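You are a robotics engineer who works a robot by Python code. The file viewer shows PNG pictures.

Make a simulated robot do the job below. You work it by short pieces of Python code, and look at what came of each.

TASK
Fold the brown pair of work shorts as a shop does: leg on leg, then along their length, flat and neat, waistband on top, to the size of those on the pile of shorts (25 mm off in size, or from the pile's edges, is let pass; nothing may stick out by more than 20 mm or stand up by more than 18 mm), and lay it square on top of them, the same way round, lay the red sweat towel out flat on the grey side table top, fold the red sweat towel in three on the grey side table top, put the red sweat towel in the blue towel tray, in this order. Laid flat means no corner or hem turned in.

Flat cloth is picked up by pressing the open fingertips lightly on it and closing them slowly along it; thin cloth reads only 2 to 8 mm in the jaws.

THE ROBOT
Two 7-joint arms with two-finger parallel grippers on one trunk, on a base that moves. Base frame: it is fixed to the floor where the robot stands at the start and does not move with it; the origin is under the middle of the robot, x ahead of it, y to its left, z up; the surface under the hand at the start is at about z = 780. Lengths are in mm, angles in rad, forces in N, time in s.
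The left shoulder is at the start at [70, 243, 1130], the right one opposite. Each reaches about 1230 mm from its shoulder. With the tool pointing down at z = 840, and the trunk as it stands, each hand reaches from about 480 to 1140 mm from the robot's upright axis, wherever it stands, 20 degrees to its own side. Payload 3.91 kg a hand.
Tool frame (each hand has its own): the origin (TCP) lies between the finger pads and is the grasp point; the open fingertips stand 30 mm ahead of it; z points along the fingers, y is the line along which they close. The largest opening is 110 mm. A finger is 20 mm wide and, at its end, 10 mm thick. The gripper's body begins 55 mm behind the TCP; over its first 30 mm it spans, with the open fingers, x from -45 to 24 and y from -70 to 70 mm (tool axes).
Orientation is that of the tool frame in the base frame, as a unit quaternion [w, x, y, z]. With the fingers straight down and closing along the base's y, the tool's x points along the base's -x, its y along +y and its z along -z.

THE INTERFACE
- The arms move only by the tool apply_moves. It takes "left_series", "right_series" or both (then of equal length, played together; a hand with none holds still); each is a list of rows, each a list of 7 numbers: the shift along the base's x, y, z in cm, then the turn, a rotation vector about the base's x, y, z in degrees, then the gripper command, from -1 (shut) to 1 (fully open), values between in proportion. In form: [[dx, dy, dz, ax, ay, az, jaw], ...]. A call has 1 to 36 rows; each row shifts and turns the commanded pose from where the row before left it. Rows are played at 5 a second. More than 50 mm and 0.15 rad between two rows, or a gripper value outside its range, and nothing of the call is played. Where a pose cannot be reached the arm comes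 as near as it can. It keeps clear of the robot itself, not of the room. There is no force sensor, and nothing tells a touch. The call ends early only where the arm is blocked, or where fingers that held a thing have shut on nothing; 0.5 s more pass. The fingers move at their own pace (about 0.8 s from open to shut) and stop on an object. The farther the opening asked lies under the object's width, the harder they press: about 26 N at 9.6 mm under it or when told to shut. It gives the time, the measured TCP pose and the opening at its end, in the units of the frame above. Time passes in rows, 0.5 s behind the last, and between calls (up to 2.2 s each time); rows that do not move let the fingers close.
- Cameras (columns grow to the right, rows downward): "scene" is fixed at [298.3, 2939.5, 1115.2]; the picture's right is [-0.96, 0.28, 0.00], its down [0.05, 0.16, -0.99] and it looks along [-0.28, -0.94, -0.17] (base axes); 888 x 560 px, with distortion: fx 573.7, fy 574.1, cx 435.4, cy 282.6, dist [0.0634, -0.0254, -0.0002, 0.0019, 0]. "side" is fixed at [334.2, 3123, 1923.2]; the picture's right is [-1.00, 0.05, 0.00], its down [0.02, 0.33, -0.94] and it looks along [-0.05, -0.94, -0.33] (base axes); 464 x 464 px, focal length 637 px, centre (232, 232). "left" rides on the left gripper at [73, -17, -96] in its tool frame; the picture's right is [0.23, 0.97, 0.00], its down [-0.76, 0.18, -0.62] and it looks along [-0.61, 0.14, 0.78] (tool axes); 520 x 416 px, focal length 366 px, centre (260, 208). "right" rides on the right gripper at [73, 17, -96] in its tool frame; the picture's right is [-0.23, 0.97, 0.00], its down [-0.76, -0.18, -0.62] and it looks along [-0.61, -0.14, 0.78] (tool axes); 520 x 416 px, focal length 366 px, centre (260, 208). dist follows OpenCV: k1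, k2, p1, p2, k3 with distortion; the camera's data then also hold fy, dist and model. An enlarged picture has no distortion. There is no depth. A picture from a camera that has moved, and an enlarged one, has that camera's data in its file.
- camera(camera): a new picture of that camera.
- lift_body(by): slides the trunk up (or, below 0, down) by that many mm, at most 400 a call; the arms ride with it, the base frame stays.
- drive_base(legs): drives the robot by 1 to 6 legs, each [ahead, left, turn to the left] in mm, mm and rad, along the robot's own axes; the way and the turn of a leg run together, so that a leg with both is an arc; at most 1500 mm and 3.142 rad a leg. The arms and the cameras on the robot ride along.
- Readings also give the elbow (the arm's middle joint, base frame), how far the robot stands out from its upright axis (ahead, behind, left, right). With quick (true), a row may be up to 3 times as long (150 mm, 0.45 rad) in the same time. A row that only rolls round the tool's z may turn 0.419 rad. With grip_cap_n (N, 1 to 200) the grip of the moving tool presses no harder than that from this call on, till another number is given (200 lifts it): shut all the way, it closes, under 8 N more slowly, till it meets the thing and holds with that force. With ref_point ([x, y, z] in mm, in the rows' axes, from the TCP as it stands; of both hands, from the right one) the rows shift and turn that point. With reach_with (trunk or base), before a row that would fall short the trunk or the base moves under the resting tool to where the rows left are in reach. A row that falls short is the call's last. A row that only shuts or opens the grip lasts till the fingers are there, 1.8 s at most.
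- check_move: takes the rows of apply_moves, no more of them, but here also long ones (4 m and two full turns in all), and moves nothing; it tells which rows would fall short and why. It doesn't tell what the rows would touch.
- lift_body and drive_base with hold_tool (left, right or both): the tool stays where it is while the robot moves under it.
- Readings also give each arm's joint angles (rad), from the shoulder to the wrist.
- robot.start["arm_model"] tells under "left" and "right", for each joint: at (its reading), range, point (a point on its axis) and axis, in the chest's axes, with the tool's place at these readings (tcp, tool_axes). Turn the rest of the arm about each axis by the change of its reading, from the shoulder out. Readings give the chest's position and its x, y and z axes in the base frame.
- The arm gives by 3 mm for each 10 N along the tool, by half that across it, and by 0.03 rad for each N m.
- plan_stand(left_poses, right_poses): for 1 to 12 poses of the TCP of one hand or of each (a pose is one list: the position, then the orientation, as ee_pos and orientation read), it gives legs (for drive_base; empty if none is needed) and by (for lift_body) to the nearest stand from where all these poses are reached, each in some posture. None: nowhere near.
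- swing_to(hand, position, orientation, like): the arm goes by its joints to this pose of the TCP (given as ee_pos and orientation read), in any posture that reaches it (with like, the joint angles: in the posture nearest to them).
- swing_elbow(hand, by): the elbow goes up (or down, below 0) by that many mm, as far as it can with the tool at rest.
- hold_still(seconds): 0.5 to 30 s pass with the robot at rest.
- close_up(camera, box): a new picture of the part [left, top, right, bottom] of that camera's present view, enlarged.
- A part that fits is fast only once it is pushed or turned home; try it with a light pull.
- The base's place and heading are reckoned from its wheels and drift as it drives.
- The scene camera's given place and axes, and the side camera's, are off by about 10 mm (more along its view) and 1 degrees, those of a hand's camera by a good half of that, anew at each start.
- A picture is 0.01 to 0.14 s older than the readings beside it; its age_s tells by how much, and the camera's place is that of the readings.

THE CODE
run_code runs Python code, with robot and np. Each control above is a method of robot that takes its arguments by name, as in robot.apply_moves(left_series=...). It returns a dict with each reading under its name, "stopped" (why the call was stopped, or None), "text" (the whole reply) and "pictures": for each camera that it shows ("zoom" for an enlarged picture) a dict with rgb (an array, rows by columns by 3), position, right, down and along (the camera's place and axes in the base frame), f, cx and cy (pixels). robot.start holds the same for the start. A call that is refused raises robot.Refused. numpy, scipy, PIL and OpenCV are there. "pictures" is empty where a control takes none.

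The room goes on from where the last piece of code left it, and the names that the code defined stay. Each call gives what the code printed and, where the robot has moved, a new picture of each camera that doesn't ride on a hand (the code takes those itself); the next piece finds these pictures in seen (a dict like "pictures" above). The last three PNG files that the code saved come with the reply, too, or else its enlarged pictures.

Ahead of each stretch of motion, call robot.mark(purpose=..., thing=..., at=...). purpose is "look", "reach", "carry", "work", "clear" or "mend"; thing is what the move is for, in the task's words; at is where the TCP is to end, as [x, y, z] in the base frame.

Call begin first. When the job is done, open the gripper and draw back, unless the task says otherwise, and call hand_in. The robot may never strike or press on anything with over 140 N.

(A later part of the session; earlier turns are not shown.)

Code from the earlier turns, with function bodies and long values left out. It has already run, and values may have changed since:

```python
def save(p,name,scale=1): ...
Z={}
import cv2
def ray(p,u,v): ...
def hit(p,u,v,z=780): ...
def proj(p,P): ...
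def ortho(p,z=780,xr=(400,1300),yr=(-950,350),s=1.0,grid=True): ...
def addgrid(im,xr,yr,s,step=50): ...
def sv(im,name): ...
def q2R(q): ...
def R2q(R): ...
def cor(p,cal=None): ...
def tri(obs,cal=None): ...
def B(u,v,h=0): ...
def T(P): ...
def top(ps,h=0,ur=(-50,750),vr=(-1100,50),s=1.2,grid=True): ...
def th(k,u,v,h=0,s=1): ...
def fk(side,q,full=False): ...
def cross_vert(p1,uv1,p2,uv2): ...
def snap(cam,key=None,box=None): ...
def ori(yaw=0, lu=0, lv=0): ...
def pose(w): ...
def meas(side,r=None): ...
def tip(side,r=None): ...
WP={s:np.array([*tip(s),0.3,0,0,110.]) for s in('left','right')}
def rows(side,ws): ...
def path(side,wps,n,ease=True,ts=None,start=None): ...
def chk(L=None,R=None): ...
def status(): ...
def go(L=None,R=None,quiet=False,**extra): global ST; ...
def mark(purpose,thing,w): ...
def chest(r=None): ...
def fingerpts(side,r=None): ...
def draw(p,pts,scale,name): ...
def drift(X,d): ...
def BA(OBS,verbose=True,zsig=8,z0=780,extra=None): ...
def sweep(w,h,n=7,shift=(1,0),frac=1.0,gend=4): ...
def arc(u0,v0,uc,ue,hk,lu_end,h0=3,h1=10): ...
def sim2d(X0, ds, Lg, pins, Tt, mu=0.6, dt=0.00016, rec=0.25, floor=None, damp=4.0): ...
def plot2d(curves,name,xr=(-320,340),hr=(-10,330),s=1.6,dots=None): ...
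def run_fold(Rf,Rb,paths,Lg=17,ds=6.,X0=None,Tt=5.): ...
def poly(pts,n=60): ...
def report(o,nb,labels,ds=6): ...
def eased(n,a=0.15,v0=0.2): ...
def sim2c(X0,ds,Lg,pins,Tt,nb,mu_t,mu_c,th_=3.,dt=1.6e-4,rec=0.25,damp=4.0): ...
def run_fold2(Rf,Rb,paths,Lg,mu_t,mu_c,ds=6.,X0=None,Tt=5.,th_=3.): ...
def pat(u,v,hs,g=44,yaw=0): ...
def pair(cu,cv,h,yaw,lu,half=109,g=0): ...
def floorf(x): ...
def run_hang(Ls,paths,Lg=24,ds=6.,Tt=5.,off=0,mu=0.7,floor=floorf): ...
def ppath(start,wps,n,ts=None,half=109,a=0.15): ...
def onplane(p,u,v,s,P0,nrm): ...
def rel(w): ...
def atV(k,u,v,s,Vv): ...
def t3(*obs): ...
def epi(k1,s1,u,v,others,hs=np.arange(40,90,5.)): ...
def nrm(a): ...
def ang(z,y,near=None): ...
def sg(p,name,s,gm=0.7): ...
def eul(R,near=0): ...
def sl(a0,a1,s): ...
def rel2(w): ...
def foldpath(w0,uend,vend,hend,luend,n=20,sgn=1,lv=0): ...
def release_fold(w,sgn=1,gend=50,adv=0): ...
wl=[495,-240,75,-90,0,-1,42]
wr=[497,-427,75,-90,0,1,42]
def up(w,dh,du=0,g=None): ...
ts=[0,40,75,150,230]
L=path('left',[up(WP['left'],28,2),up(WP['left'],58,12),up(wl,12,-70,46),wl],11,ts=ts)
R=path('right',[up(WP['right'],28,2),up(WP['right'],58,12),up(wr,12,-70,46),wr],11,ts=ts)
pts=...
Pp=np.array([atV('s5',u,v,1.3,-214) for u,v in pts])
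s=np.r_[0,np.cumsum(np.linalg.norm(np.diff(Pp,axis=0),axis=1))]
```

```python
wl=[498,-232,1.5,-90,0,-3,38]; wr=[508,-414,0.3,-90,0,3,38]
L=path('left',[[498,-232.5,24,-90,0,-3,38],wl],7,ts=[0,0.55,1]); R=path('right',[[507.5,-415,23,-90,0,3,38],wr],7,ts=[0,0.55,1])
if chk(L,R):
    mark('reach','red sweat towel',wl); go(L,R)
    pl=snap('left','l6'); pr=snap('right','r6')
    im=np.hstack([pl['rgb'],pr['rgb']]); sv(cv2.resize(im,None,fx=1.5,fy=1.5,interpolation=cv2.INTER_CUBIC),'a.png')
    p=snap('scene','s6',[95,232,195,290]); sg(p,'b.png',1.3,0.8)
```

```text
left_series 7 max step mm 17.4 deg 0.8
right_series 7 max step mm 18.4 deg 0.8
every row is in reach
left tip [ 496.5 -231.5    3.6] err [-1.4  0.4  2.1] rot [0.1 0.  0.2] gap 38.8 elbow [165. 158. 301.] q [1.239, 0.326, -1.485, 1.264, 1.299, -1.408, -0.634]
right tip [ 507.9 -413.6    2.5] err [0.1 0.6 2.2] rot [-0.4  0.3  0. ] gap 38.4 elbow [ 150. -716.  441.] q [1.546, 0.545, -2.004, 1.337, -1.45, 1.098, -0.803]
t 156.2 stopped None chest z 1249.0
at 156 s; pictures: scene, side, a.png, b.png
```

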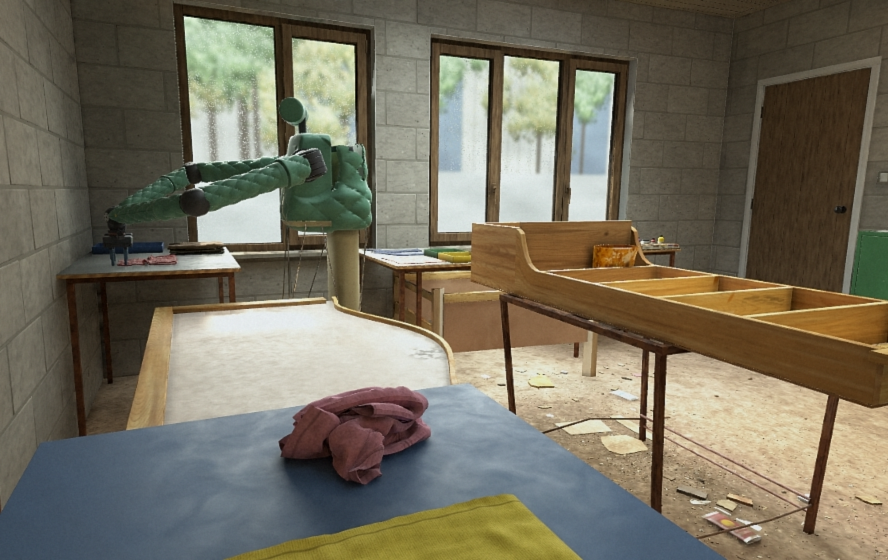

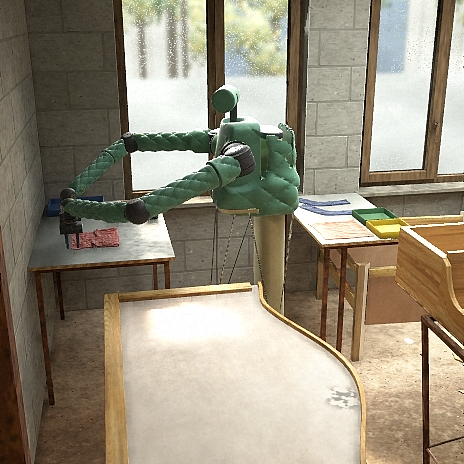

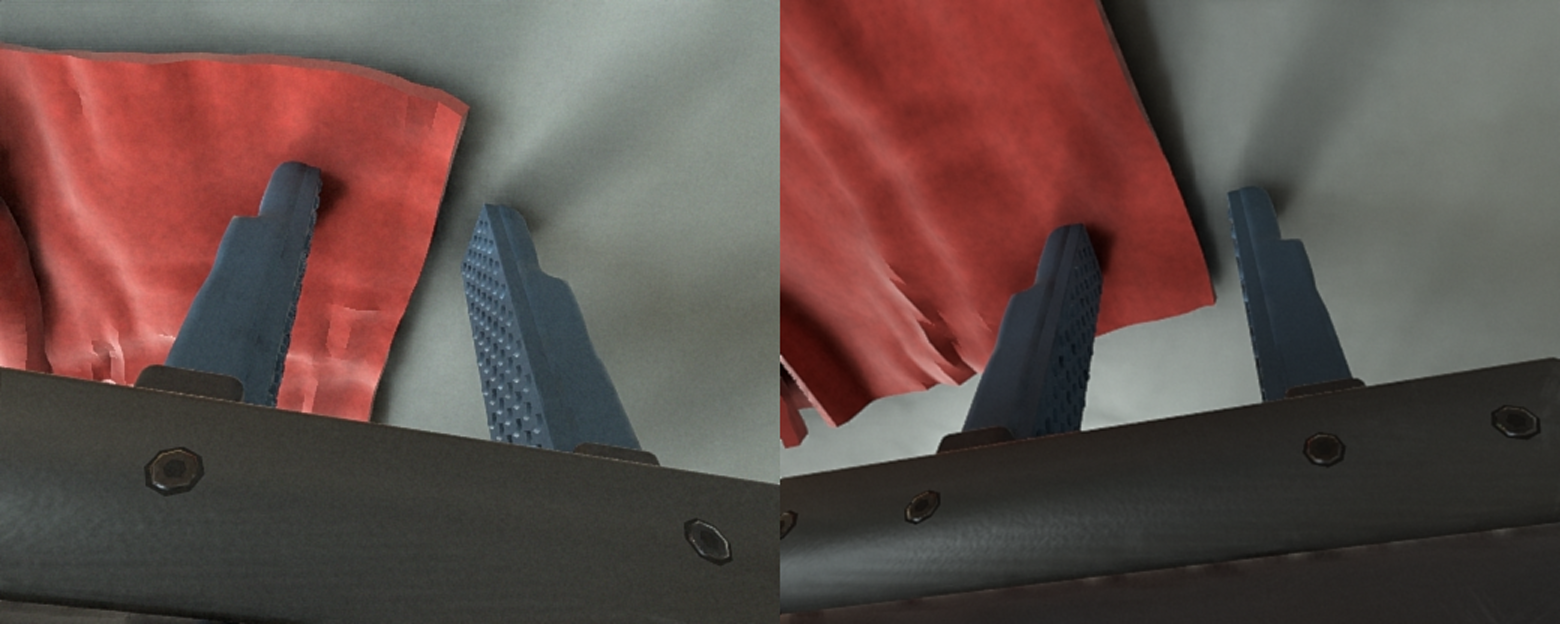

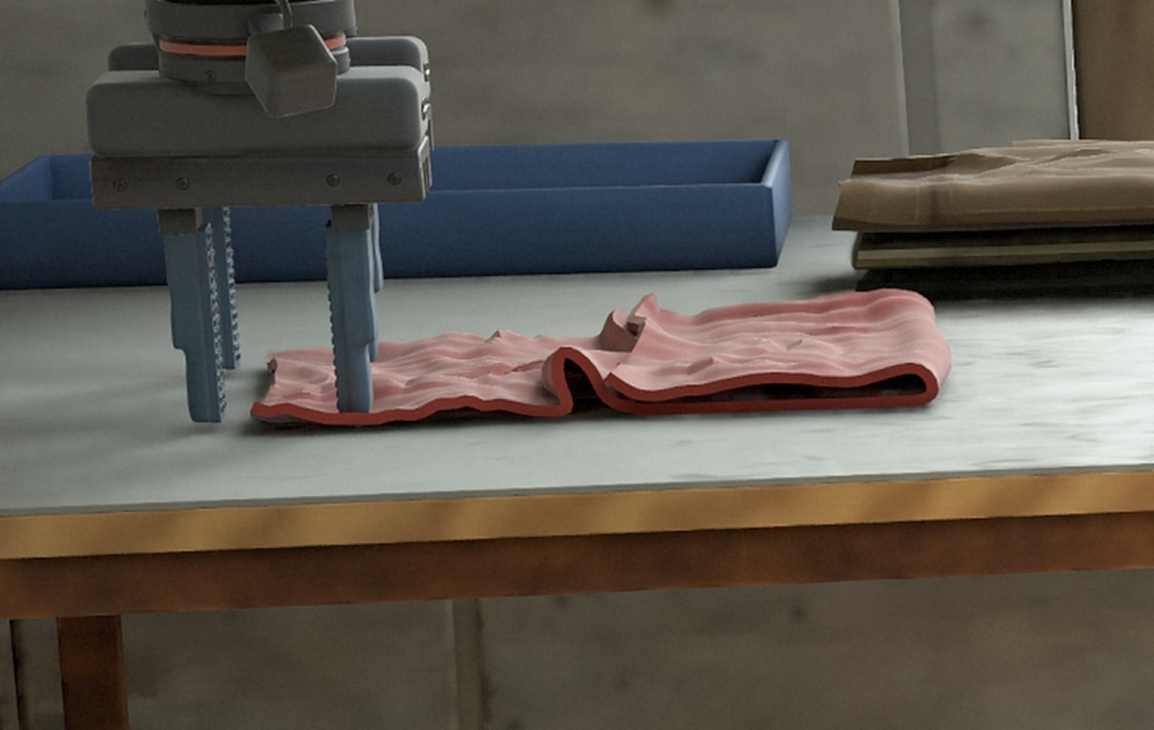

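```python
L=sweep(WP['left'],1.2,shift=(-1,0),frac=0.55); R=sweep(WP['right'],0.0,shift=(-1,0),frac=0.55)
if chk(L,R):
    go(L,R)
    pl=snap('left','l7'); pr=snap('right','r7')
    im=np.hstack([pl['rgb'],pr['rgb']]); sv(cv2.resize(im,None,fx=1.5,fy=1.5,interpolation=cv2.INTER_CUBIC),'a.png')
    p=snap('scene','s7',[95,232,195,290]); sg(p,'b.png',1.3,0.8)
```

```text
left_series 9 max step mm 1.4 deg 0.0
right_series 9 max step mm 1.4 deg 0.0
every row is in reach
left tip [ 488.5 -231.8    3.6] err [-0.2  0.3  2.4] rot [-0.2 -0.1  0.1] gap 4.8 elbow [163. 165. 303.] q [1.243, 0.34, -1.497, 1.295, 1.307, -1.398, -0.616]
right tip [ 499.4 -413.8    2.7] err [0.8 0.2 2.7] rot [ 0.   0.  -0.1] gap 4.8 elbow [ 147. -724.  443.] q [1.55, 0.56, -2.005, 1.372, -1.464, 1.087, -0.78]
t 158.0 stopped None chest z 1248.5
at 158 s; pictures: scene, side, a.png, b.png
```

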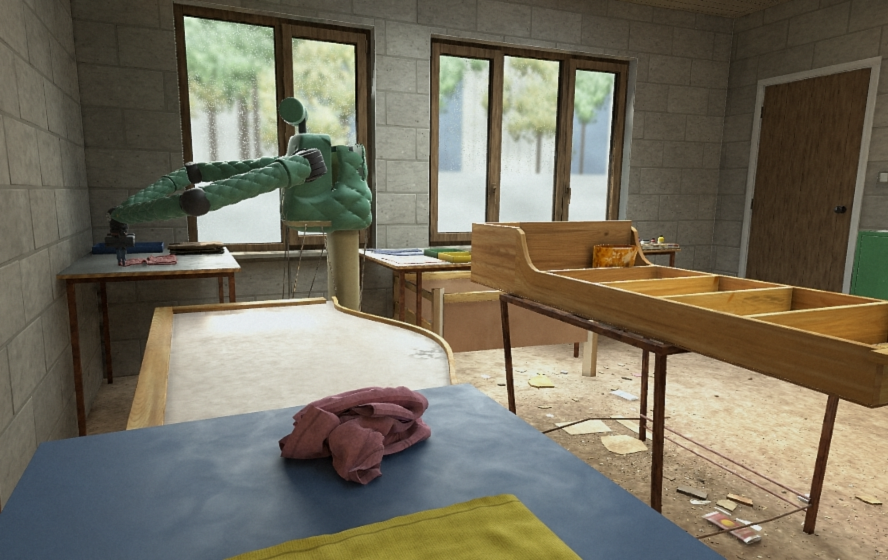

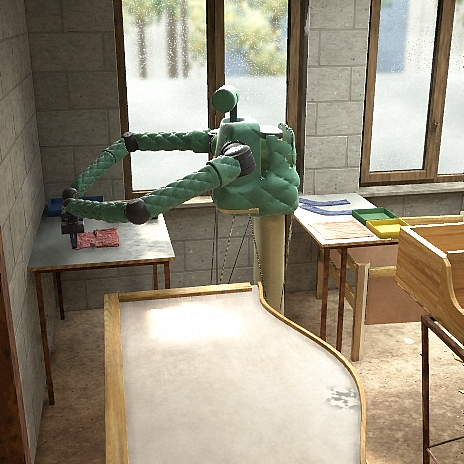

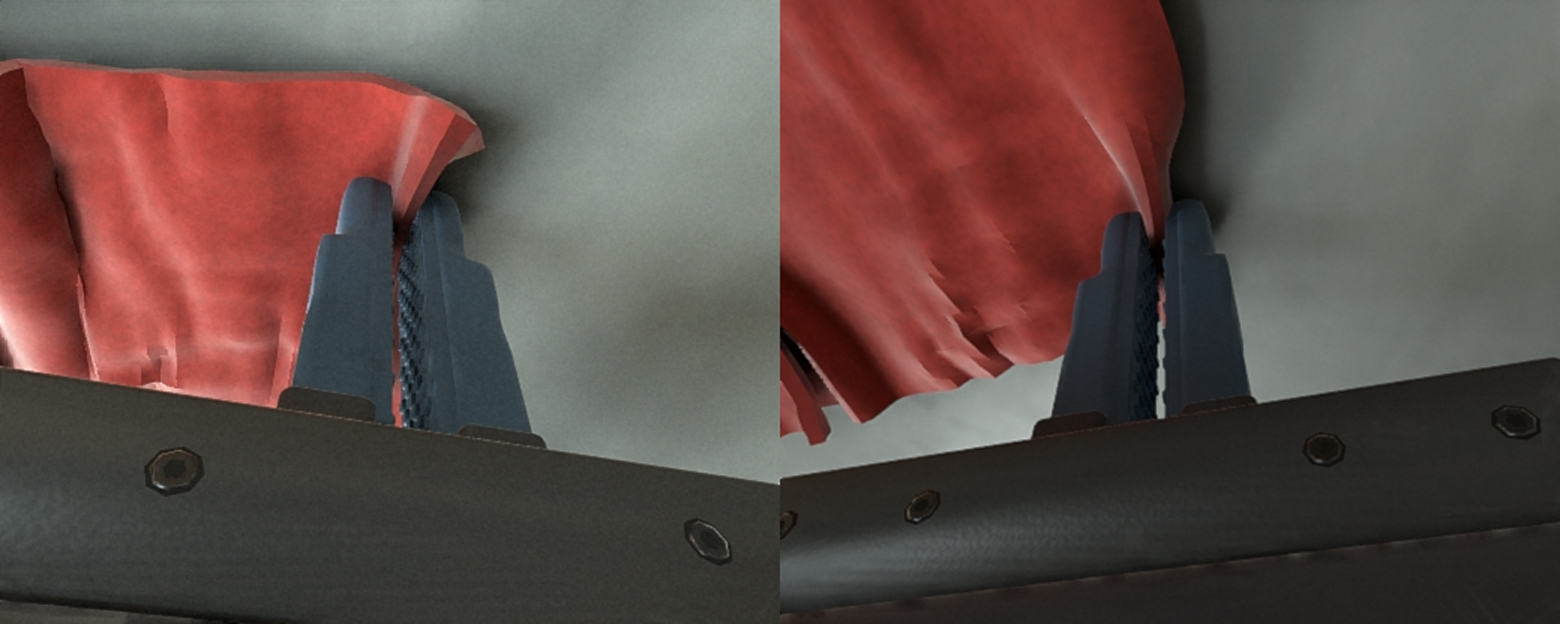

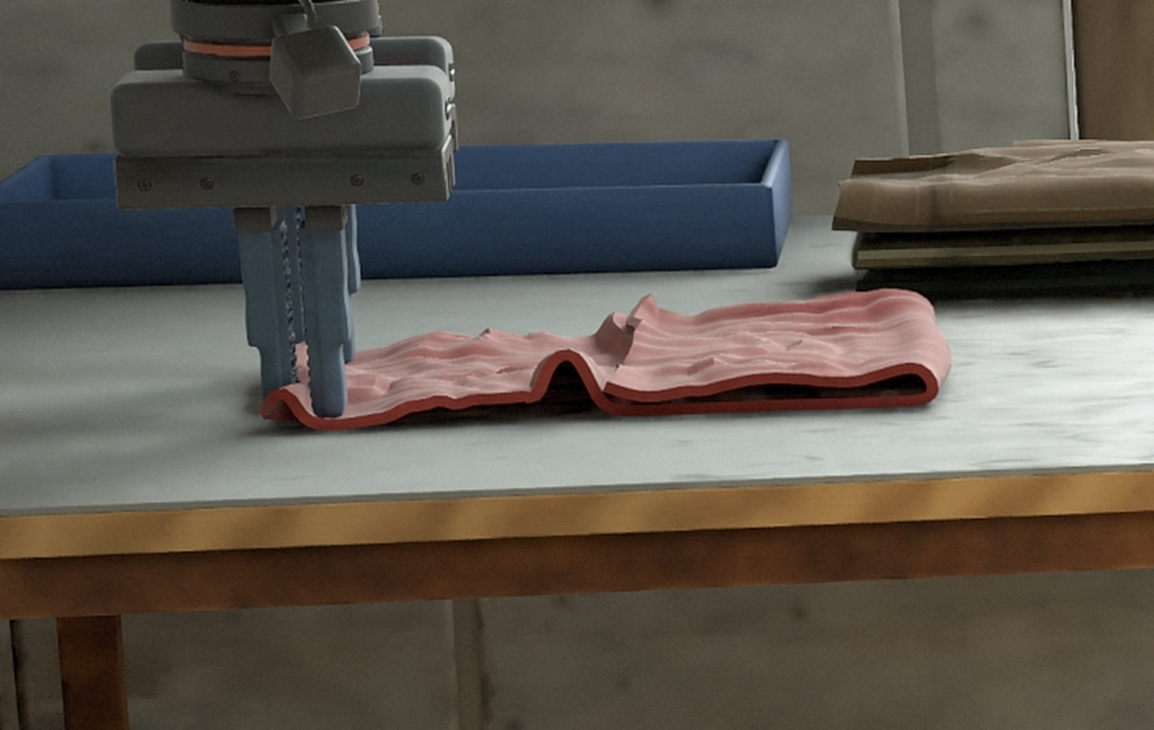

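```python
wl=[524,-232,12,-90,0,-3,0]; wr=[532,-423,11,-90,0,3,0]
L=path('left',[[492,-232,8,-90,0,-3,0],wl],7,ts=[0,0.25,1]); R=path('right',[[502,-415,7,-90,0,3,0],wr],7,ts=[0,0.25,1])
if chk(L,R):
    mark('mend','red sweat towel',wl); go(L,R)
    pl=snap('left','l8'); pr=snap('right','r8')
    im=np.hstack([pl['rgb'],pr['rgb']]); sv(cv2.resize(im,None,fx=1.5,fy=1.5,interpolation=cv2.INTER_CUBIC),'a.png')
    p=snap('scene','s8',[95,232,195,290]); sg(p,'b.png',1.3,0.8)
    p=snap('side','d8',[52,200,130,278]); sg(p,'c.png',1.8,0.8)
```

```text
left_series 7 max step mm 9.1 deg 0.0
right_series 7 max step mm 8.8 deg 0.0
every row is in reach
left tip [ 523.2 -233.2   12.4] err [-0.8 -1.1  0.3] rot [-0.3 -0.1  0. ] gap 4.8 elbow [171. 143. 309.] q [1.258, 0.297, -1.477, 1.189, 1.321, -1.407, -0.686]
right tip [ 531.1 -421.7   10.1] err [-0.7  1.3 -0.9] rot [0.1 0.3 0. ] gap 4.8 elbow [ 153. -711.  439.] q [1.541, 0.534, -1.981, 1.278, -1.431, 1.115, -0.855]
t 159.9 stopped None chest z 1248.4
at 160 s; pictures: scene, side, a.png, b.png, c.png
```

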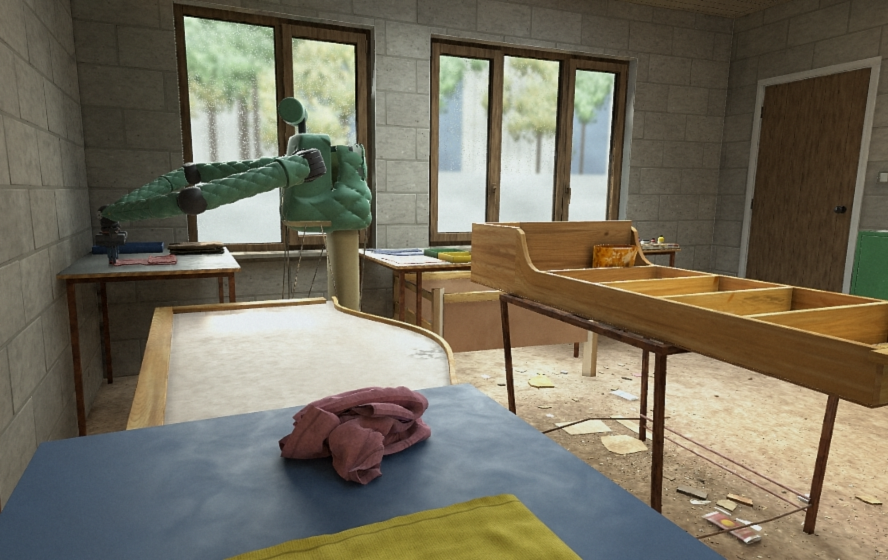

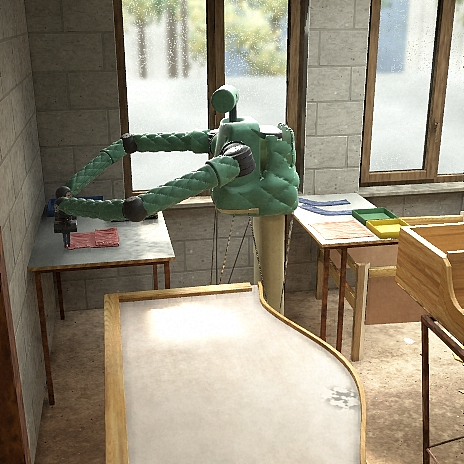

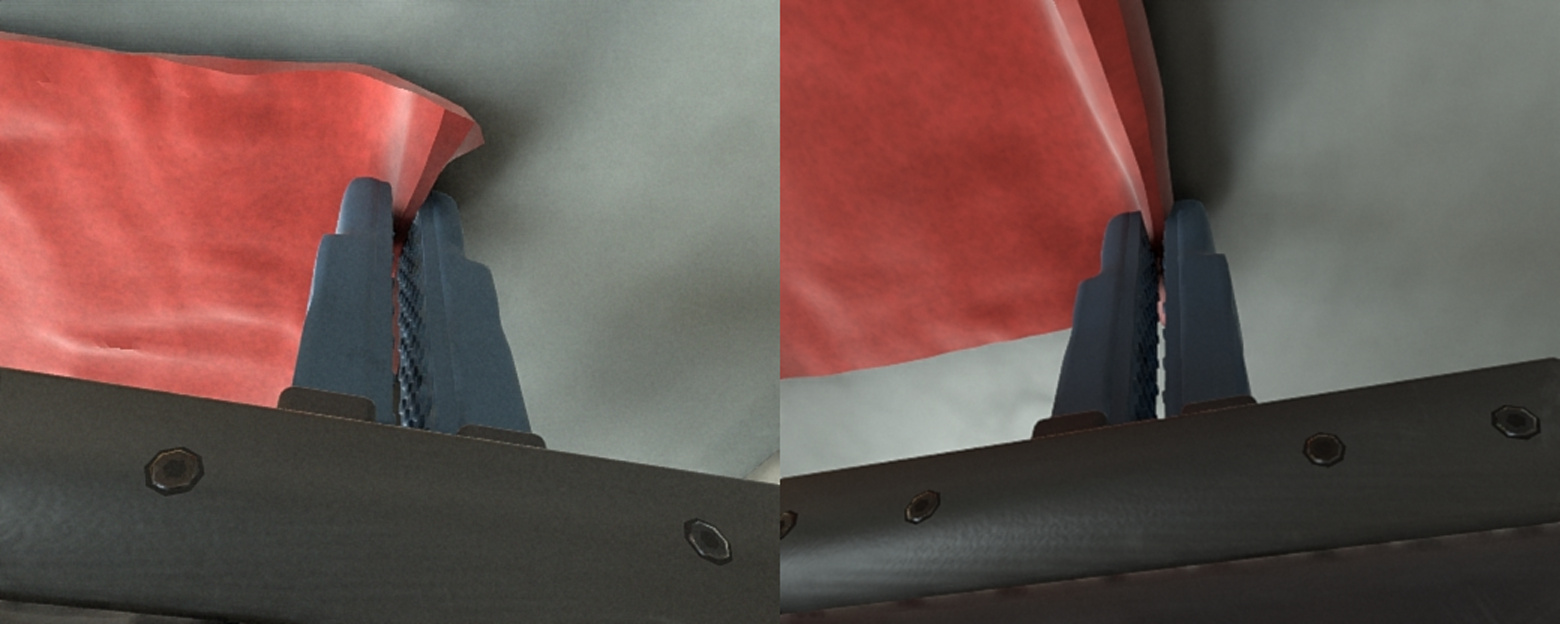

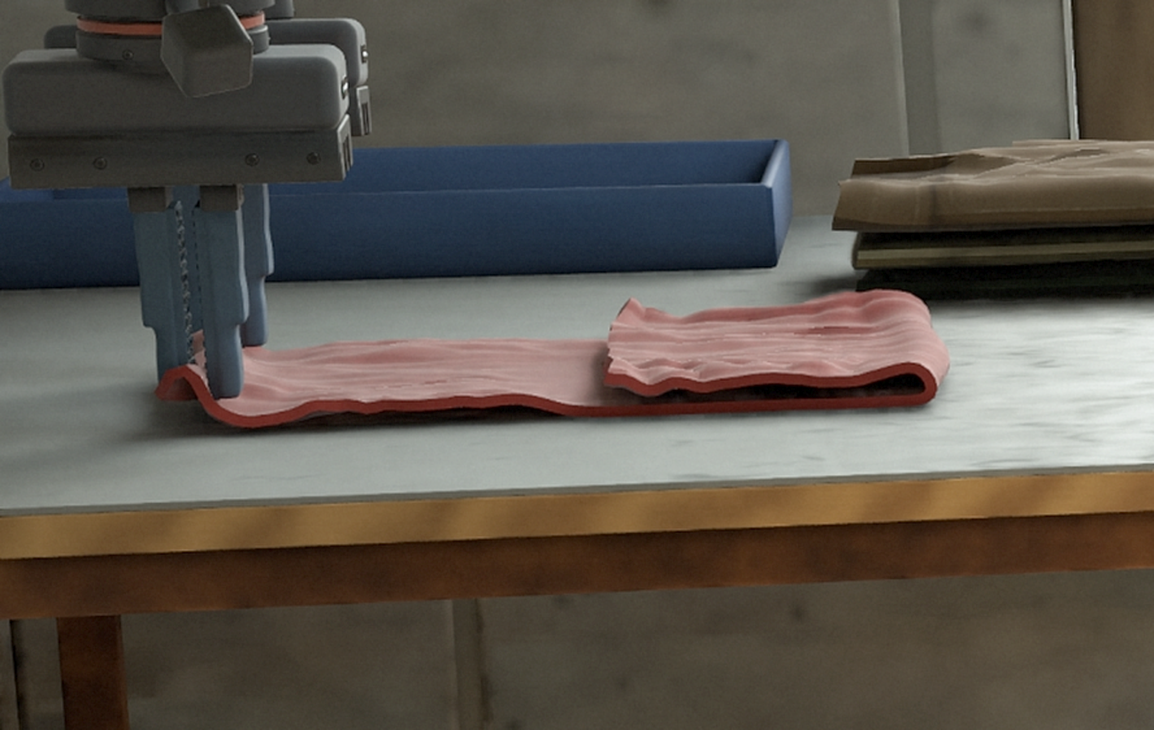

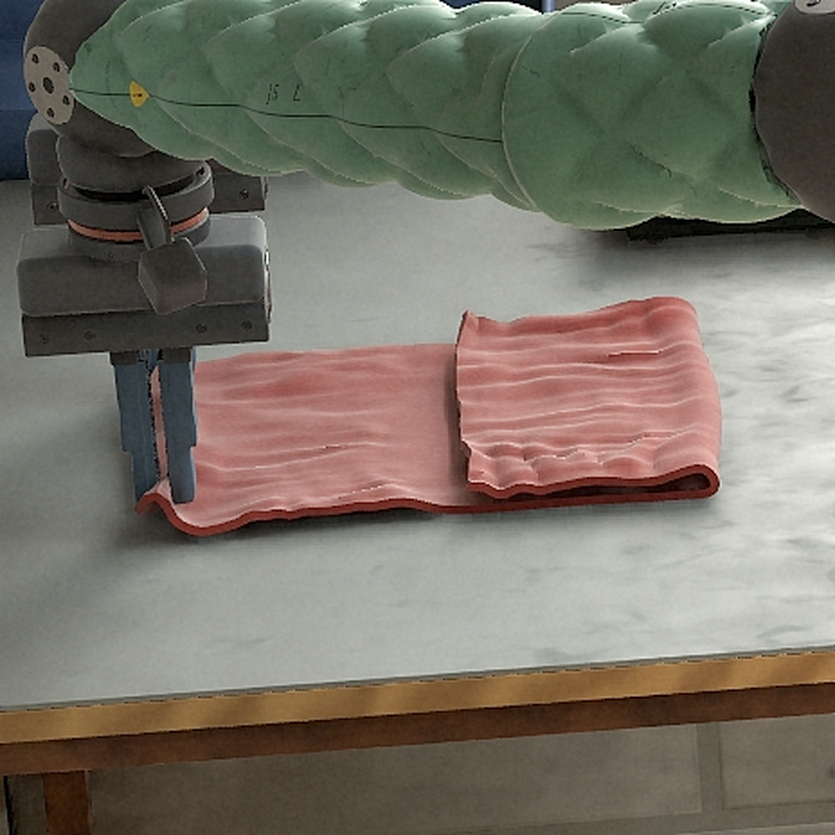

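```python
for nm,(u,v) in dict(crease=(936,385),flaphem=(605,379),farcorner=(157,394),b1=(570,412),b2=(800,406)).items(): print(nm,atV('s8',u,v,1.3,-212))
print('tri flap corner L',t3(('s8',1.3,605,379),('d8',1.8,467,486)))
print('tri flap corner R',t3(('s8',1.3,630,298),('d8',1.8,469,311)))
print('tri far corner L',t3(('s8',1.3,157,394),('d8',1.8,137,509)))
sv(top([Z['d8']],4,(230,580),(-520,-150),2.2),'a.png')
sv(top([Z['l8']],8,(330,580),(-520,-150),2.2),'b.png')
sv(top([Z['r8']],6,(330,580),(-520,-150),2.2),'c.png')
```

```text
crease [ 265.7 -212.     8.9]
flaphem [ 383.1 -212.    15.9]
farcorner [ 536.2 -212.    16.3]
b1 [ 396.1 -212.     3.5]
b2 [ 315.  -212.     2.5]
tri flap corner L [ 383.1 -206.4   16.5]
tri flap corner R [ 384.  -447.3   23.1]
tri far corner L [ 535.4 -205.1   17.1]
at 160 s; pictures: a.png, b.png, c.png
```

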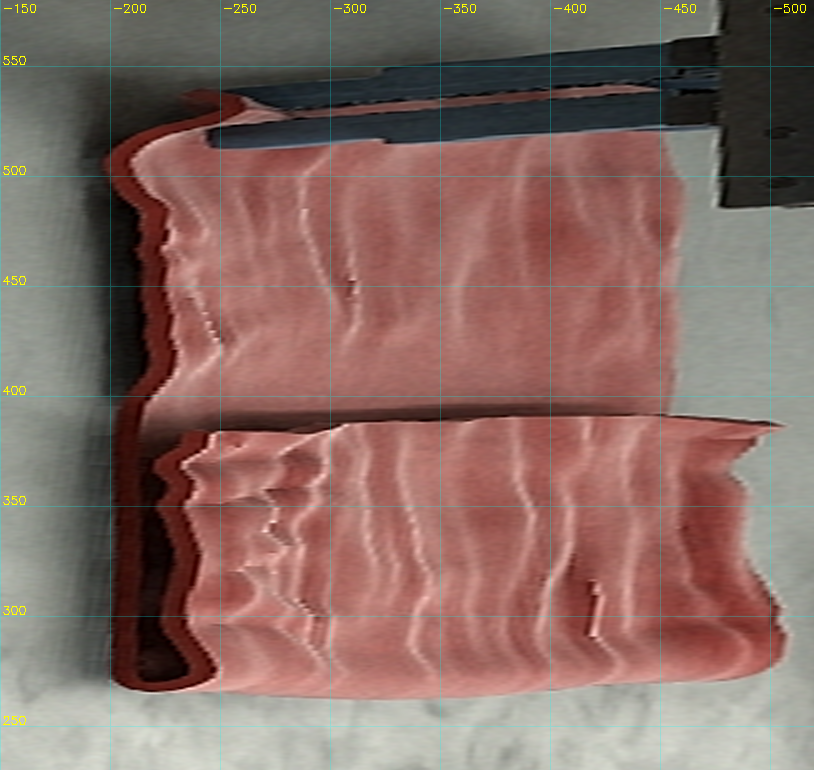

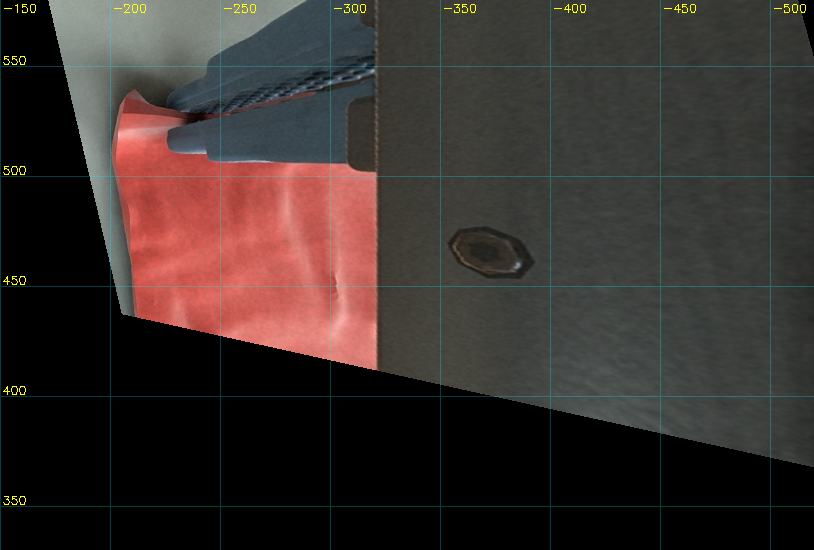

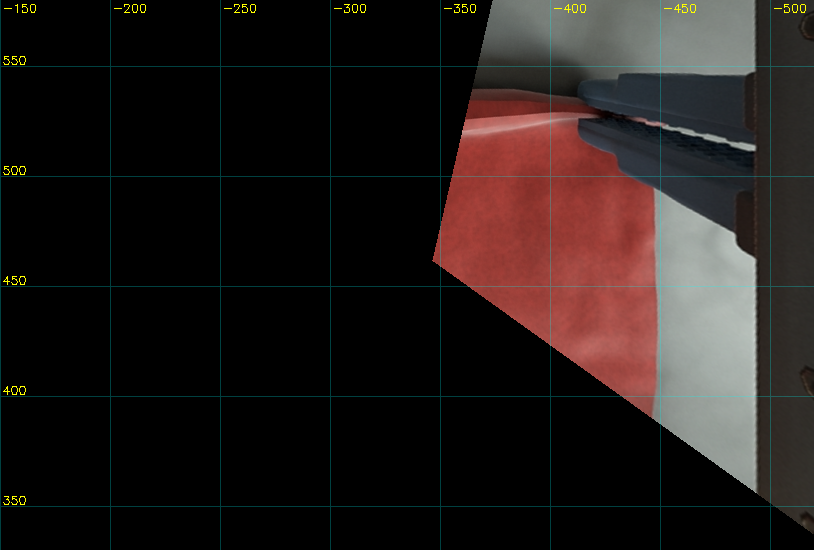

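```python
def fold2(w0,uend,vend,hend,luend,lv):
    u0=w0[0]-2; c=(u0+uend)/2; Rr=abs(c-u0)
    k=[(-0.55*Rr,0.48*Rr+5,0),(-10,Rr-14,0.12),(28,Rr-22,0.4),(Rr-25,hend+20,0.85),(Rr,hend,1)]
    fr=[0.1,0.4,0.65,0.92,1]
    return [[c-x,w0[1]+(vend-w0[1])*f,h,w0[3],luend*l,lv,0] for (x,h,l),f in zip(k,fr)]
wl=fold2(WP['left'],292,-241,29,28,-2); wr=fold2(WP['right'],294,-429,29,28,2)
print(np.round(wl,1)); print(np.round(wr,1))
ts=[0,72,138,180,255,290]
L=path('left',wl,20,ts=ts); R=path('right',wr,20,ts=ts)
if chk(L,R):
    mark('work','red sweat towel',wl[-1]); go(L,R)
    pl=snap('left','l9'); pr=snap('right','r9')
    im=np.hstack([pl['rgb'],pr['rgb']]); sv(cv2.resize(im,None,fx=1.5,fy=1.5,interpolation=cv2.INTER_CUBIC),'a.png')
    p=snap('scene','s9',[110,232,210,290]); sg(p,'b.png',1.3,0.8)
    p=snap('side','d9',[60,200,138,278]); sg(p,'c.png',1.8,0.8)
```

```text
[[ 470.2 -232.9   60.2  -90.     0.    -2.     0. ]
 [ 417.  -235.6  101.   -90.     3.4   -2.     0. ]
 [ 379.  -237.8   93.   -90.    11.2   -2.     0. ]
 [ 317.  -240.3   49.   -90.    23.8   -2.     0. ]
 [ 292.  -241.    29.   -90.    28.    -2.     0. ]]
[[ 476.9 -423.6   61.6  -90.     0.     2.     0. ]
 [ 422.  -425.4  104.   -90.     3.4    2.     0. ]
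 [ 384.  -426.9   96.   -90.    11.2    2.     0. ]
 [ 319.  -428.5   49.   -90.    23.8    2.     0. ]
 [ 294.  -429.    29.   -90.    28.     2.     0. ]]
left_series 20 max step mm 18.6 deg 3.4
right_series 20 max step mm 19.7 deg 3.4
every row is in reach
left tip [ 290.8 -240.8   28.6] err [-1.2  0.4 -0.4] rot [-0.5 -0.  -0.2] gap 4.4 elbow [117. 262. 288.] q [1.194, 0.532, -1.644, 2.021, 0.661, -1.424, 0.012]
right tip [ 293.3 -428.6   28.2] err [-0.7  0.3 -0.8] rot [0.1 0.2 0. ] gap 4.4 elbow [  47. -857.  460.] q [1.599, 0.867, -2.133, 2.14, -2.429, 1.031, 0.054]
t 164.3 stopped None chest z 1249.6
at 164 s; pictures: scene, side, a.png, b.png, c.png
```

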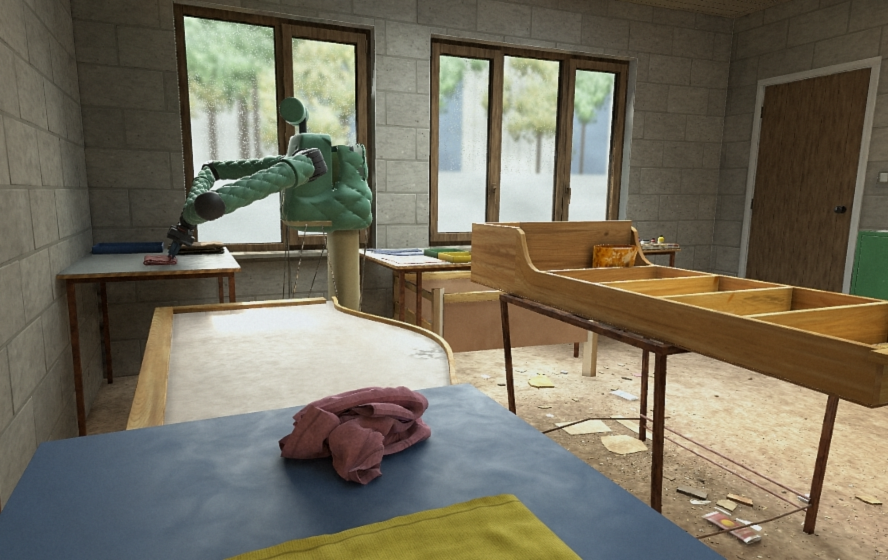

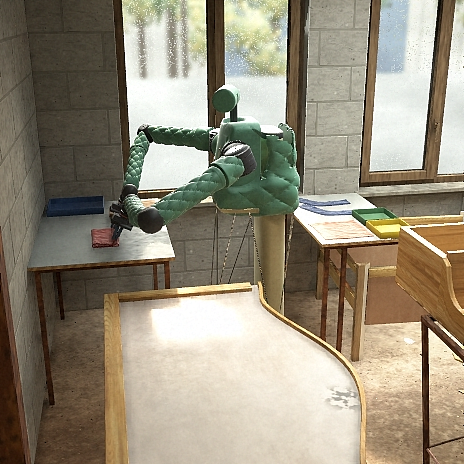

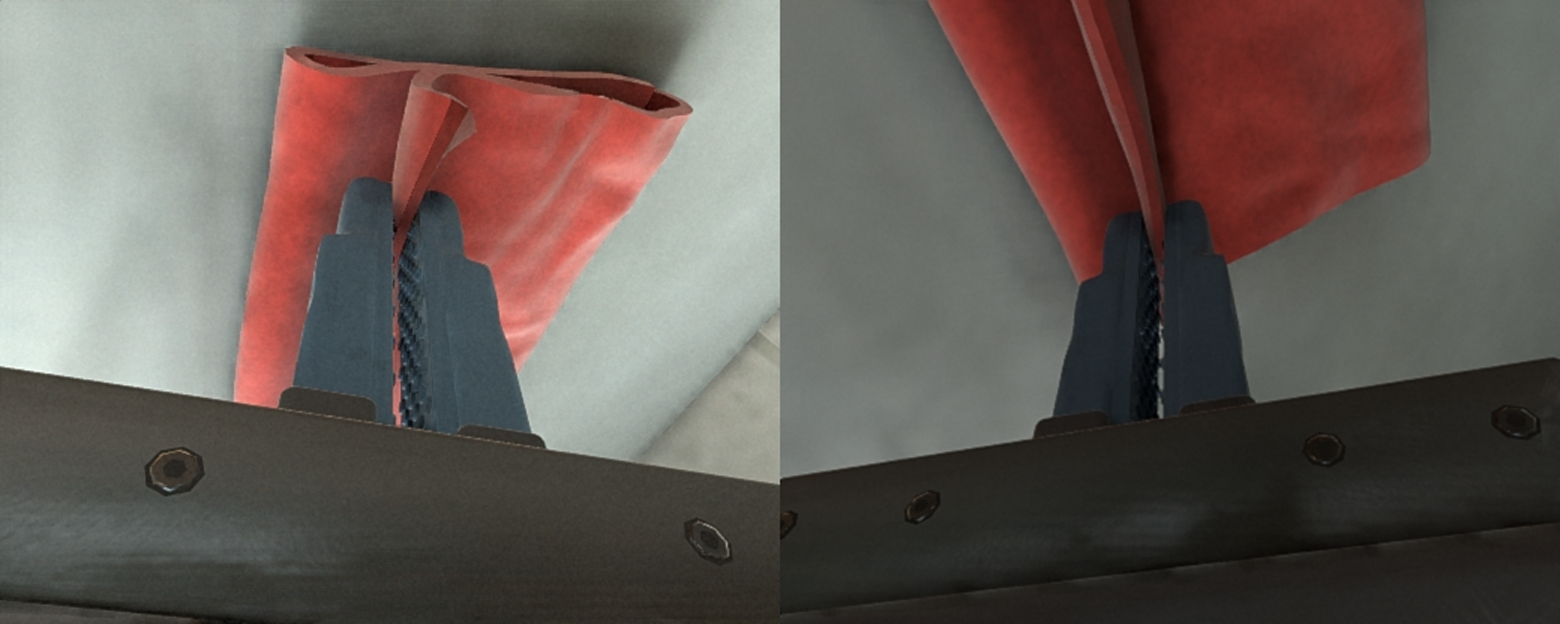

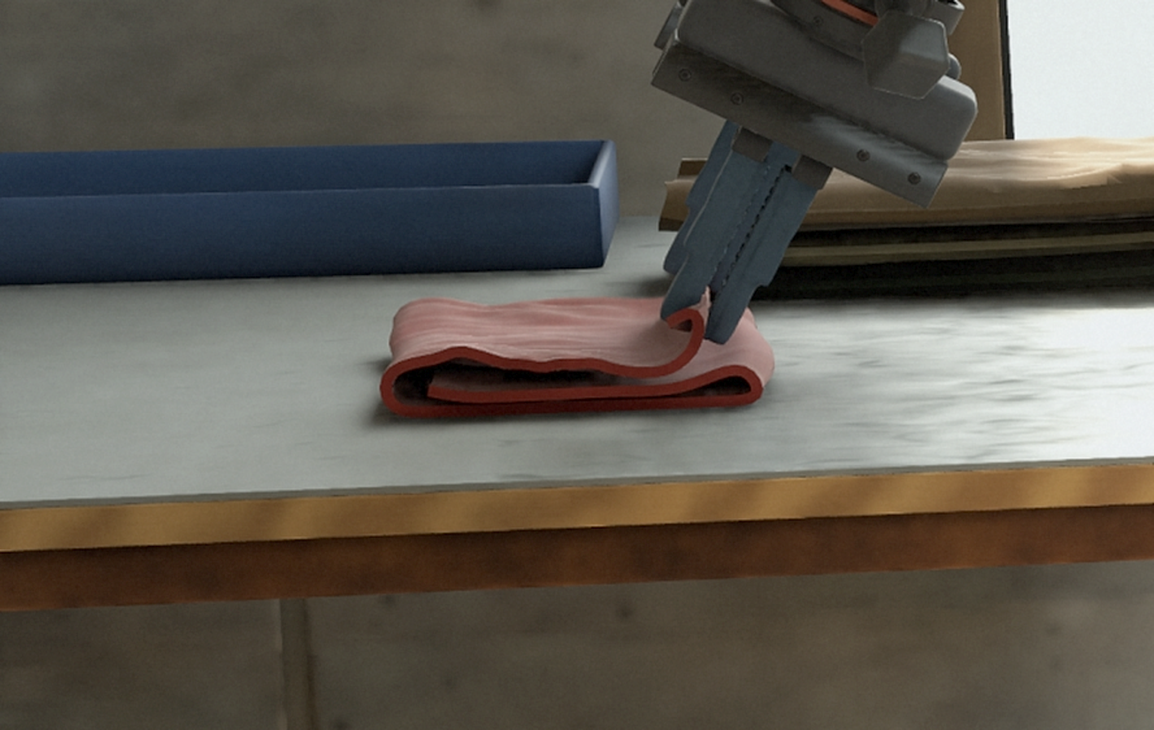

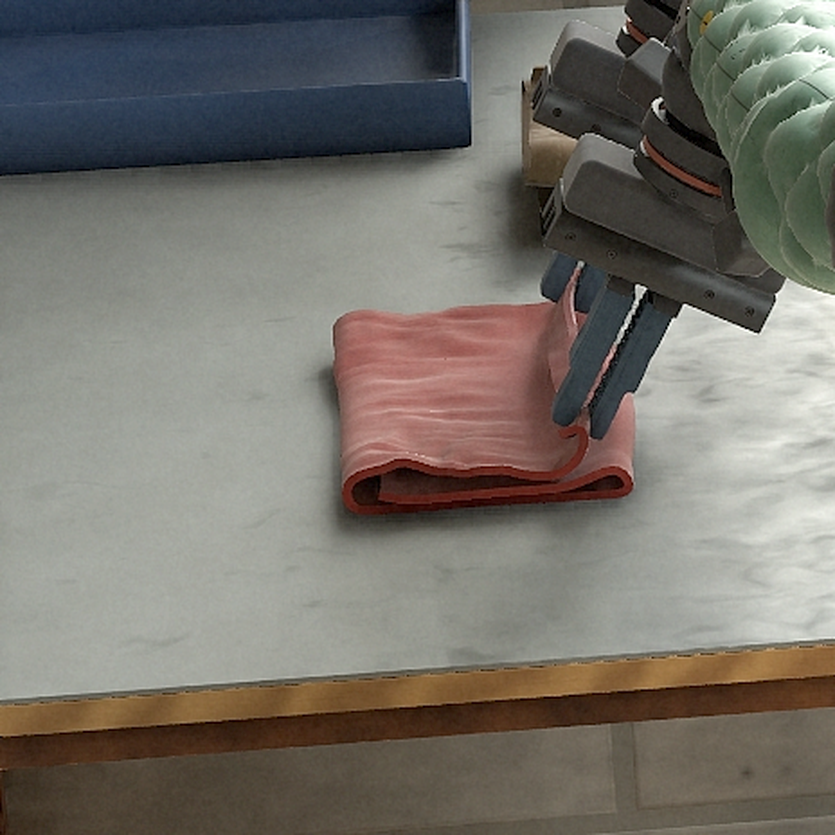

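```python
pts=[(386,390),(392,375),(420,362),(455,352),(490,360),(540,366),(590,364),(630,372),(660,370),(685,355),(697,332),(696,316),(684,314),(670,324)]
Pp=np.array([atV('s9',u,v,1.3,-210) for u,v in pts]); s=np.r_[0,np.cumsum(np.linalg.norm(np.diff(Pp,axis=0),axis=1))]
print(np.c_[Pp[:,[0,2]],s].round(1))
print(atV('s9',764,388,1.3,-210),atV('s9',380,392,1.3,-210),atV('s9',742,364,1.3,-210))
sv(top([Z['l9']],14,(230,450),(-500,-170),2.6),'a.png')
sv(top([Z['r9']],12,(230,450),(-500,-170),2.6),'b.png')
```

```text
[[399.4  12.5   0. ]
 [396.9  18.3   6.3]
 [386.9  23.   17.4]
 [374.4  26.4  30.3]
 [362.3  22.8  42.9]
 [344.8  19.8  60.7]
 [327.   19.9  78.5]
 [313.   16.2  93. ]
 [302.2  16.5 103.8]
 [292.9  22.1 114.6]
 [288.1  31.1 124.8]
 [288.1  37.4 131.1]
 [292.4  38.4 135.6]
 [297.6  34.6 142. ]]
[ 265.2 -210.     7.9] [ 401.5 -210.    11.8] [ 272.6 -210.    17.8]
at 164 s; pictures: a.png, b.png
```

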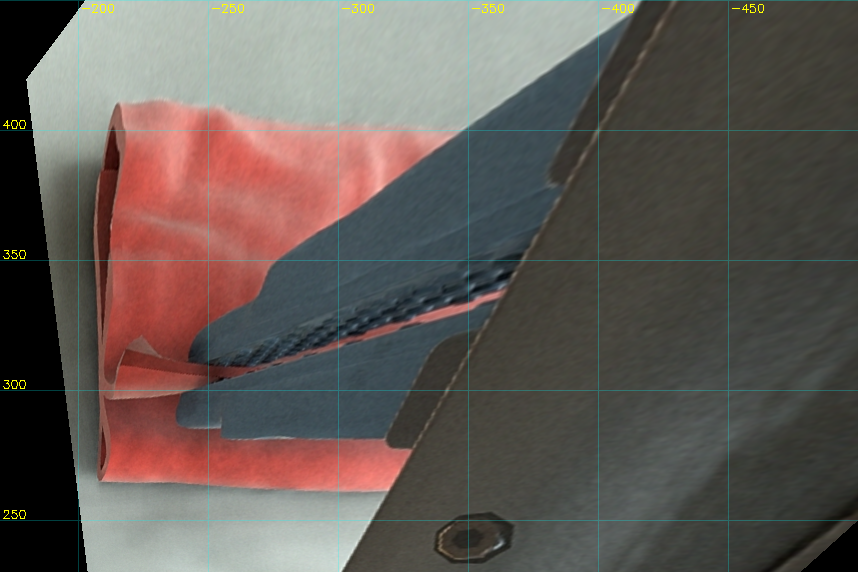

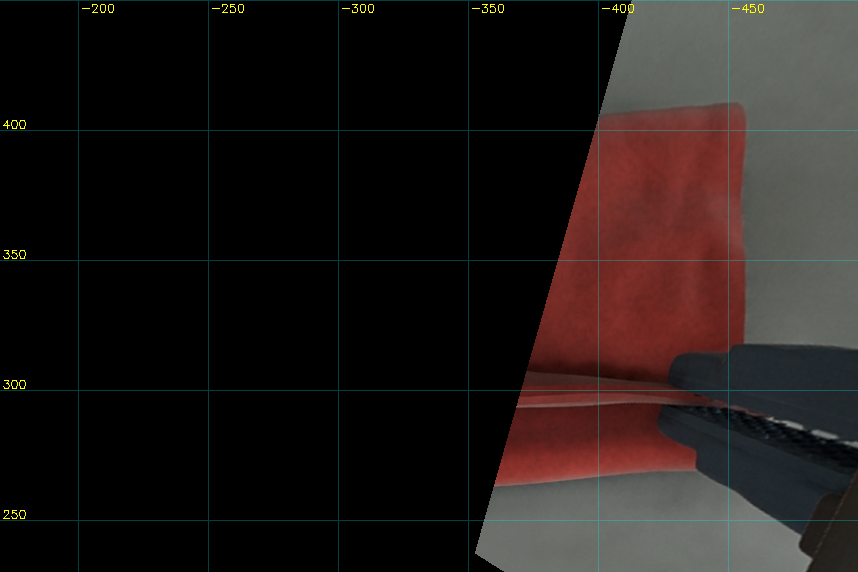

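```python
def release2(w,lv=None):
    lu0=w[4]; a=np.radians(lu0); uo=w[0]+2.2*np.cos(a); ho=w[2]+2.2*np.sin(a); out=[]
    for k,g,dh,du in((0.75,0,2,0),(0.5,13,5,1),(0.25,22,6,2),(0.05,36,6,4),(0,50,7,6),(0,54,12,8),(0,54,24,8),(0,54,36,6),(0,54,42,4)):
        a=np.radians(lu0*k); ge=max(g,4.4)
        out.append([uo-du-ge/2*np.cos(a),w[1],ho+dh-ge/2*np.sin(a),w[3],lu0*k,w[5],g])
    return np.array(out)
L=release2(WP['left']); R=release2(WP['right']); print(L.round(1))
if chk(L,R):
    mark('clear','red sweat towel',L[-1]); go(L,R)
    pl=snap('left','l10'); pr=snap('right','r10')
    im=np.hstack([pl['rgb'],pr['rgb']]); sv(cv2.resize(im,None,fx=1.5,fy=1.5,interpolation=cv2.INTER_CUBIC),'a.png')
    p=snap('scene','s10',[110,232,210,290]); sg(p,'b.png',1.3,0.8)
    p=snap('side','d10',[60,200,138,278]); sg(p,'c.png',1.8,0.8)
```

```text
[[ 291.9 -241.    31.2  -90.    21.    -2.     0. ]
 [ 286.6 -241.    33.5  -90.    14.    -2.    13. ]
 [ 281.  -241.    34.7  -90.     7.    -2.    22. ]
 [ 271.9 -241.    35.6  -90.     1.4   -2.    36. ]
 [ 262.9 -241.    37.   -90.     0.    -2.    50. ]
 [ 258.9 -241.    42.   -90.     0.    -2.    54. ]
 [ 258.9 -241.    54.   -90.     0.    -2.    54. ]
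 [ 260.9 -241.    66.   -90.     0.    -2.    54. ]
 [ 262.9 -241.    72.   -90.     0.    -2.    54. ]]
left_series 9 max step mm 12.2 deg 7.0
right_series 9 max step mm 12.2 deg 7.0
every row is in reach
left tip [ 261.8 -240.5   72.7] err [-1.2  0.5  0.7] rot [-0.1 -0.   0. ] gap 54.1 elbow [129. 255. 313.] q [1.237, 0.517, -1.515, 1.925, 1.258, -1.527, -0.175]
right tip [ 264.9 -428.8   71.5] err [ 0.1  0.3 -0.5] rot [-0.1  0.1 -0.2] gap 53.7 elbow [  60. -842.  515.] q [1.735, 0.826, -2.129, 2.037, -1.667, 1.098, -0.365]
t 166.6 stopped None chest z 1250.5
at 167 s; pictures: scene, side, a.png, b.png, c.png
```

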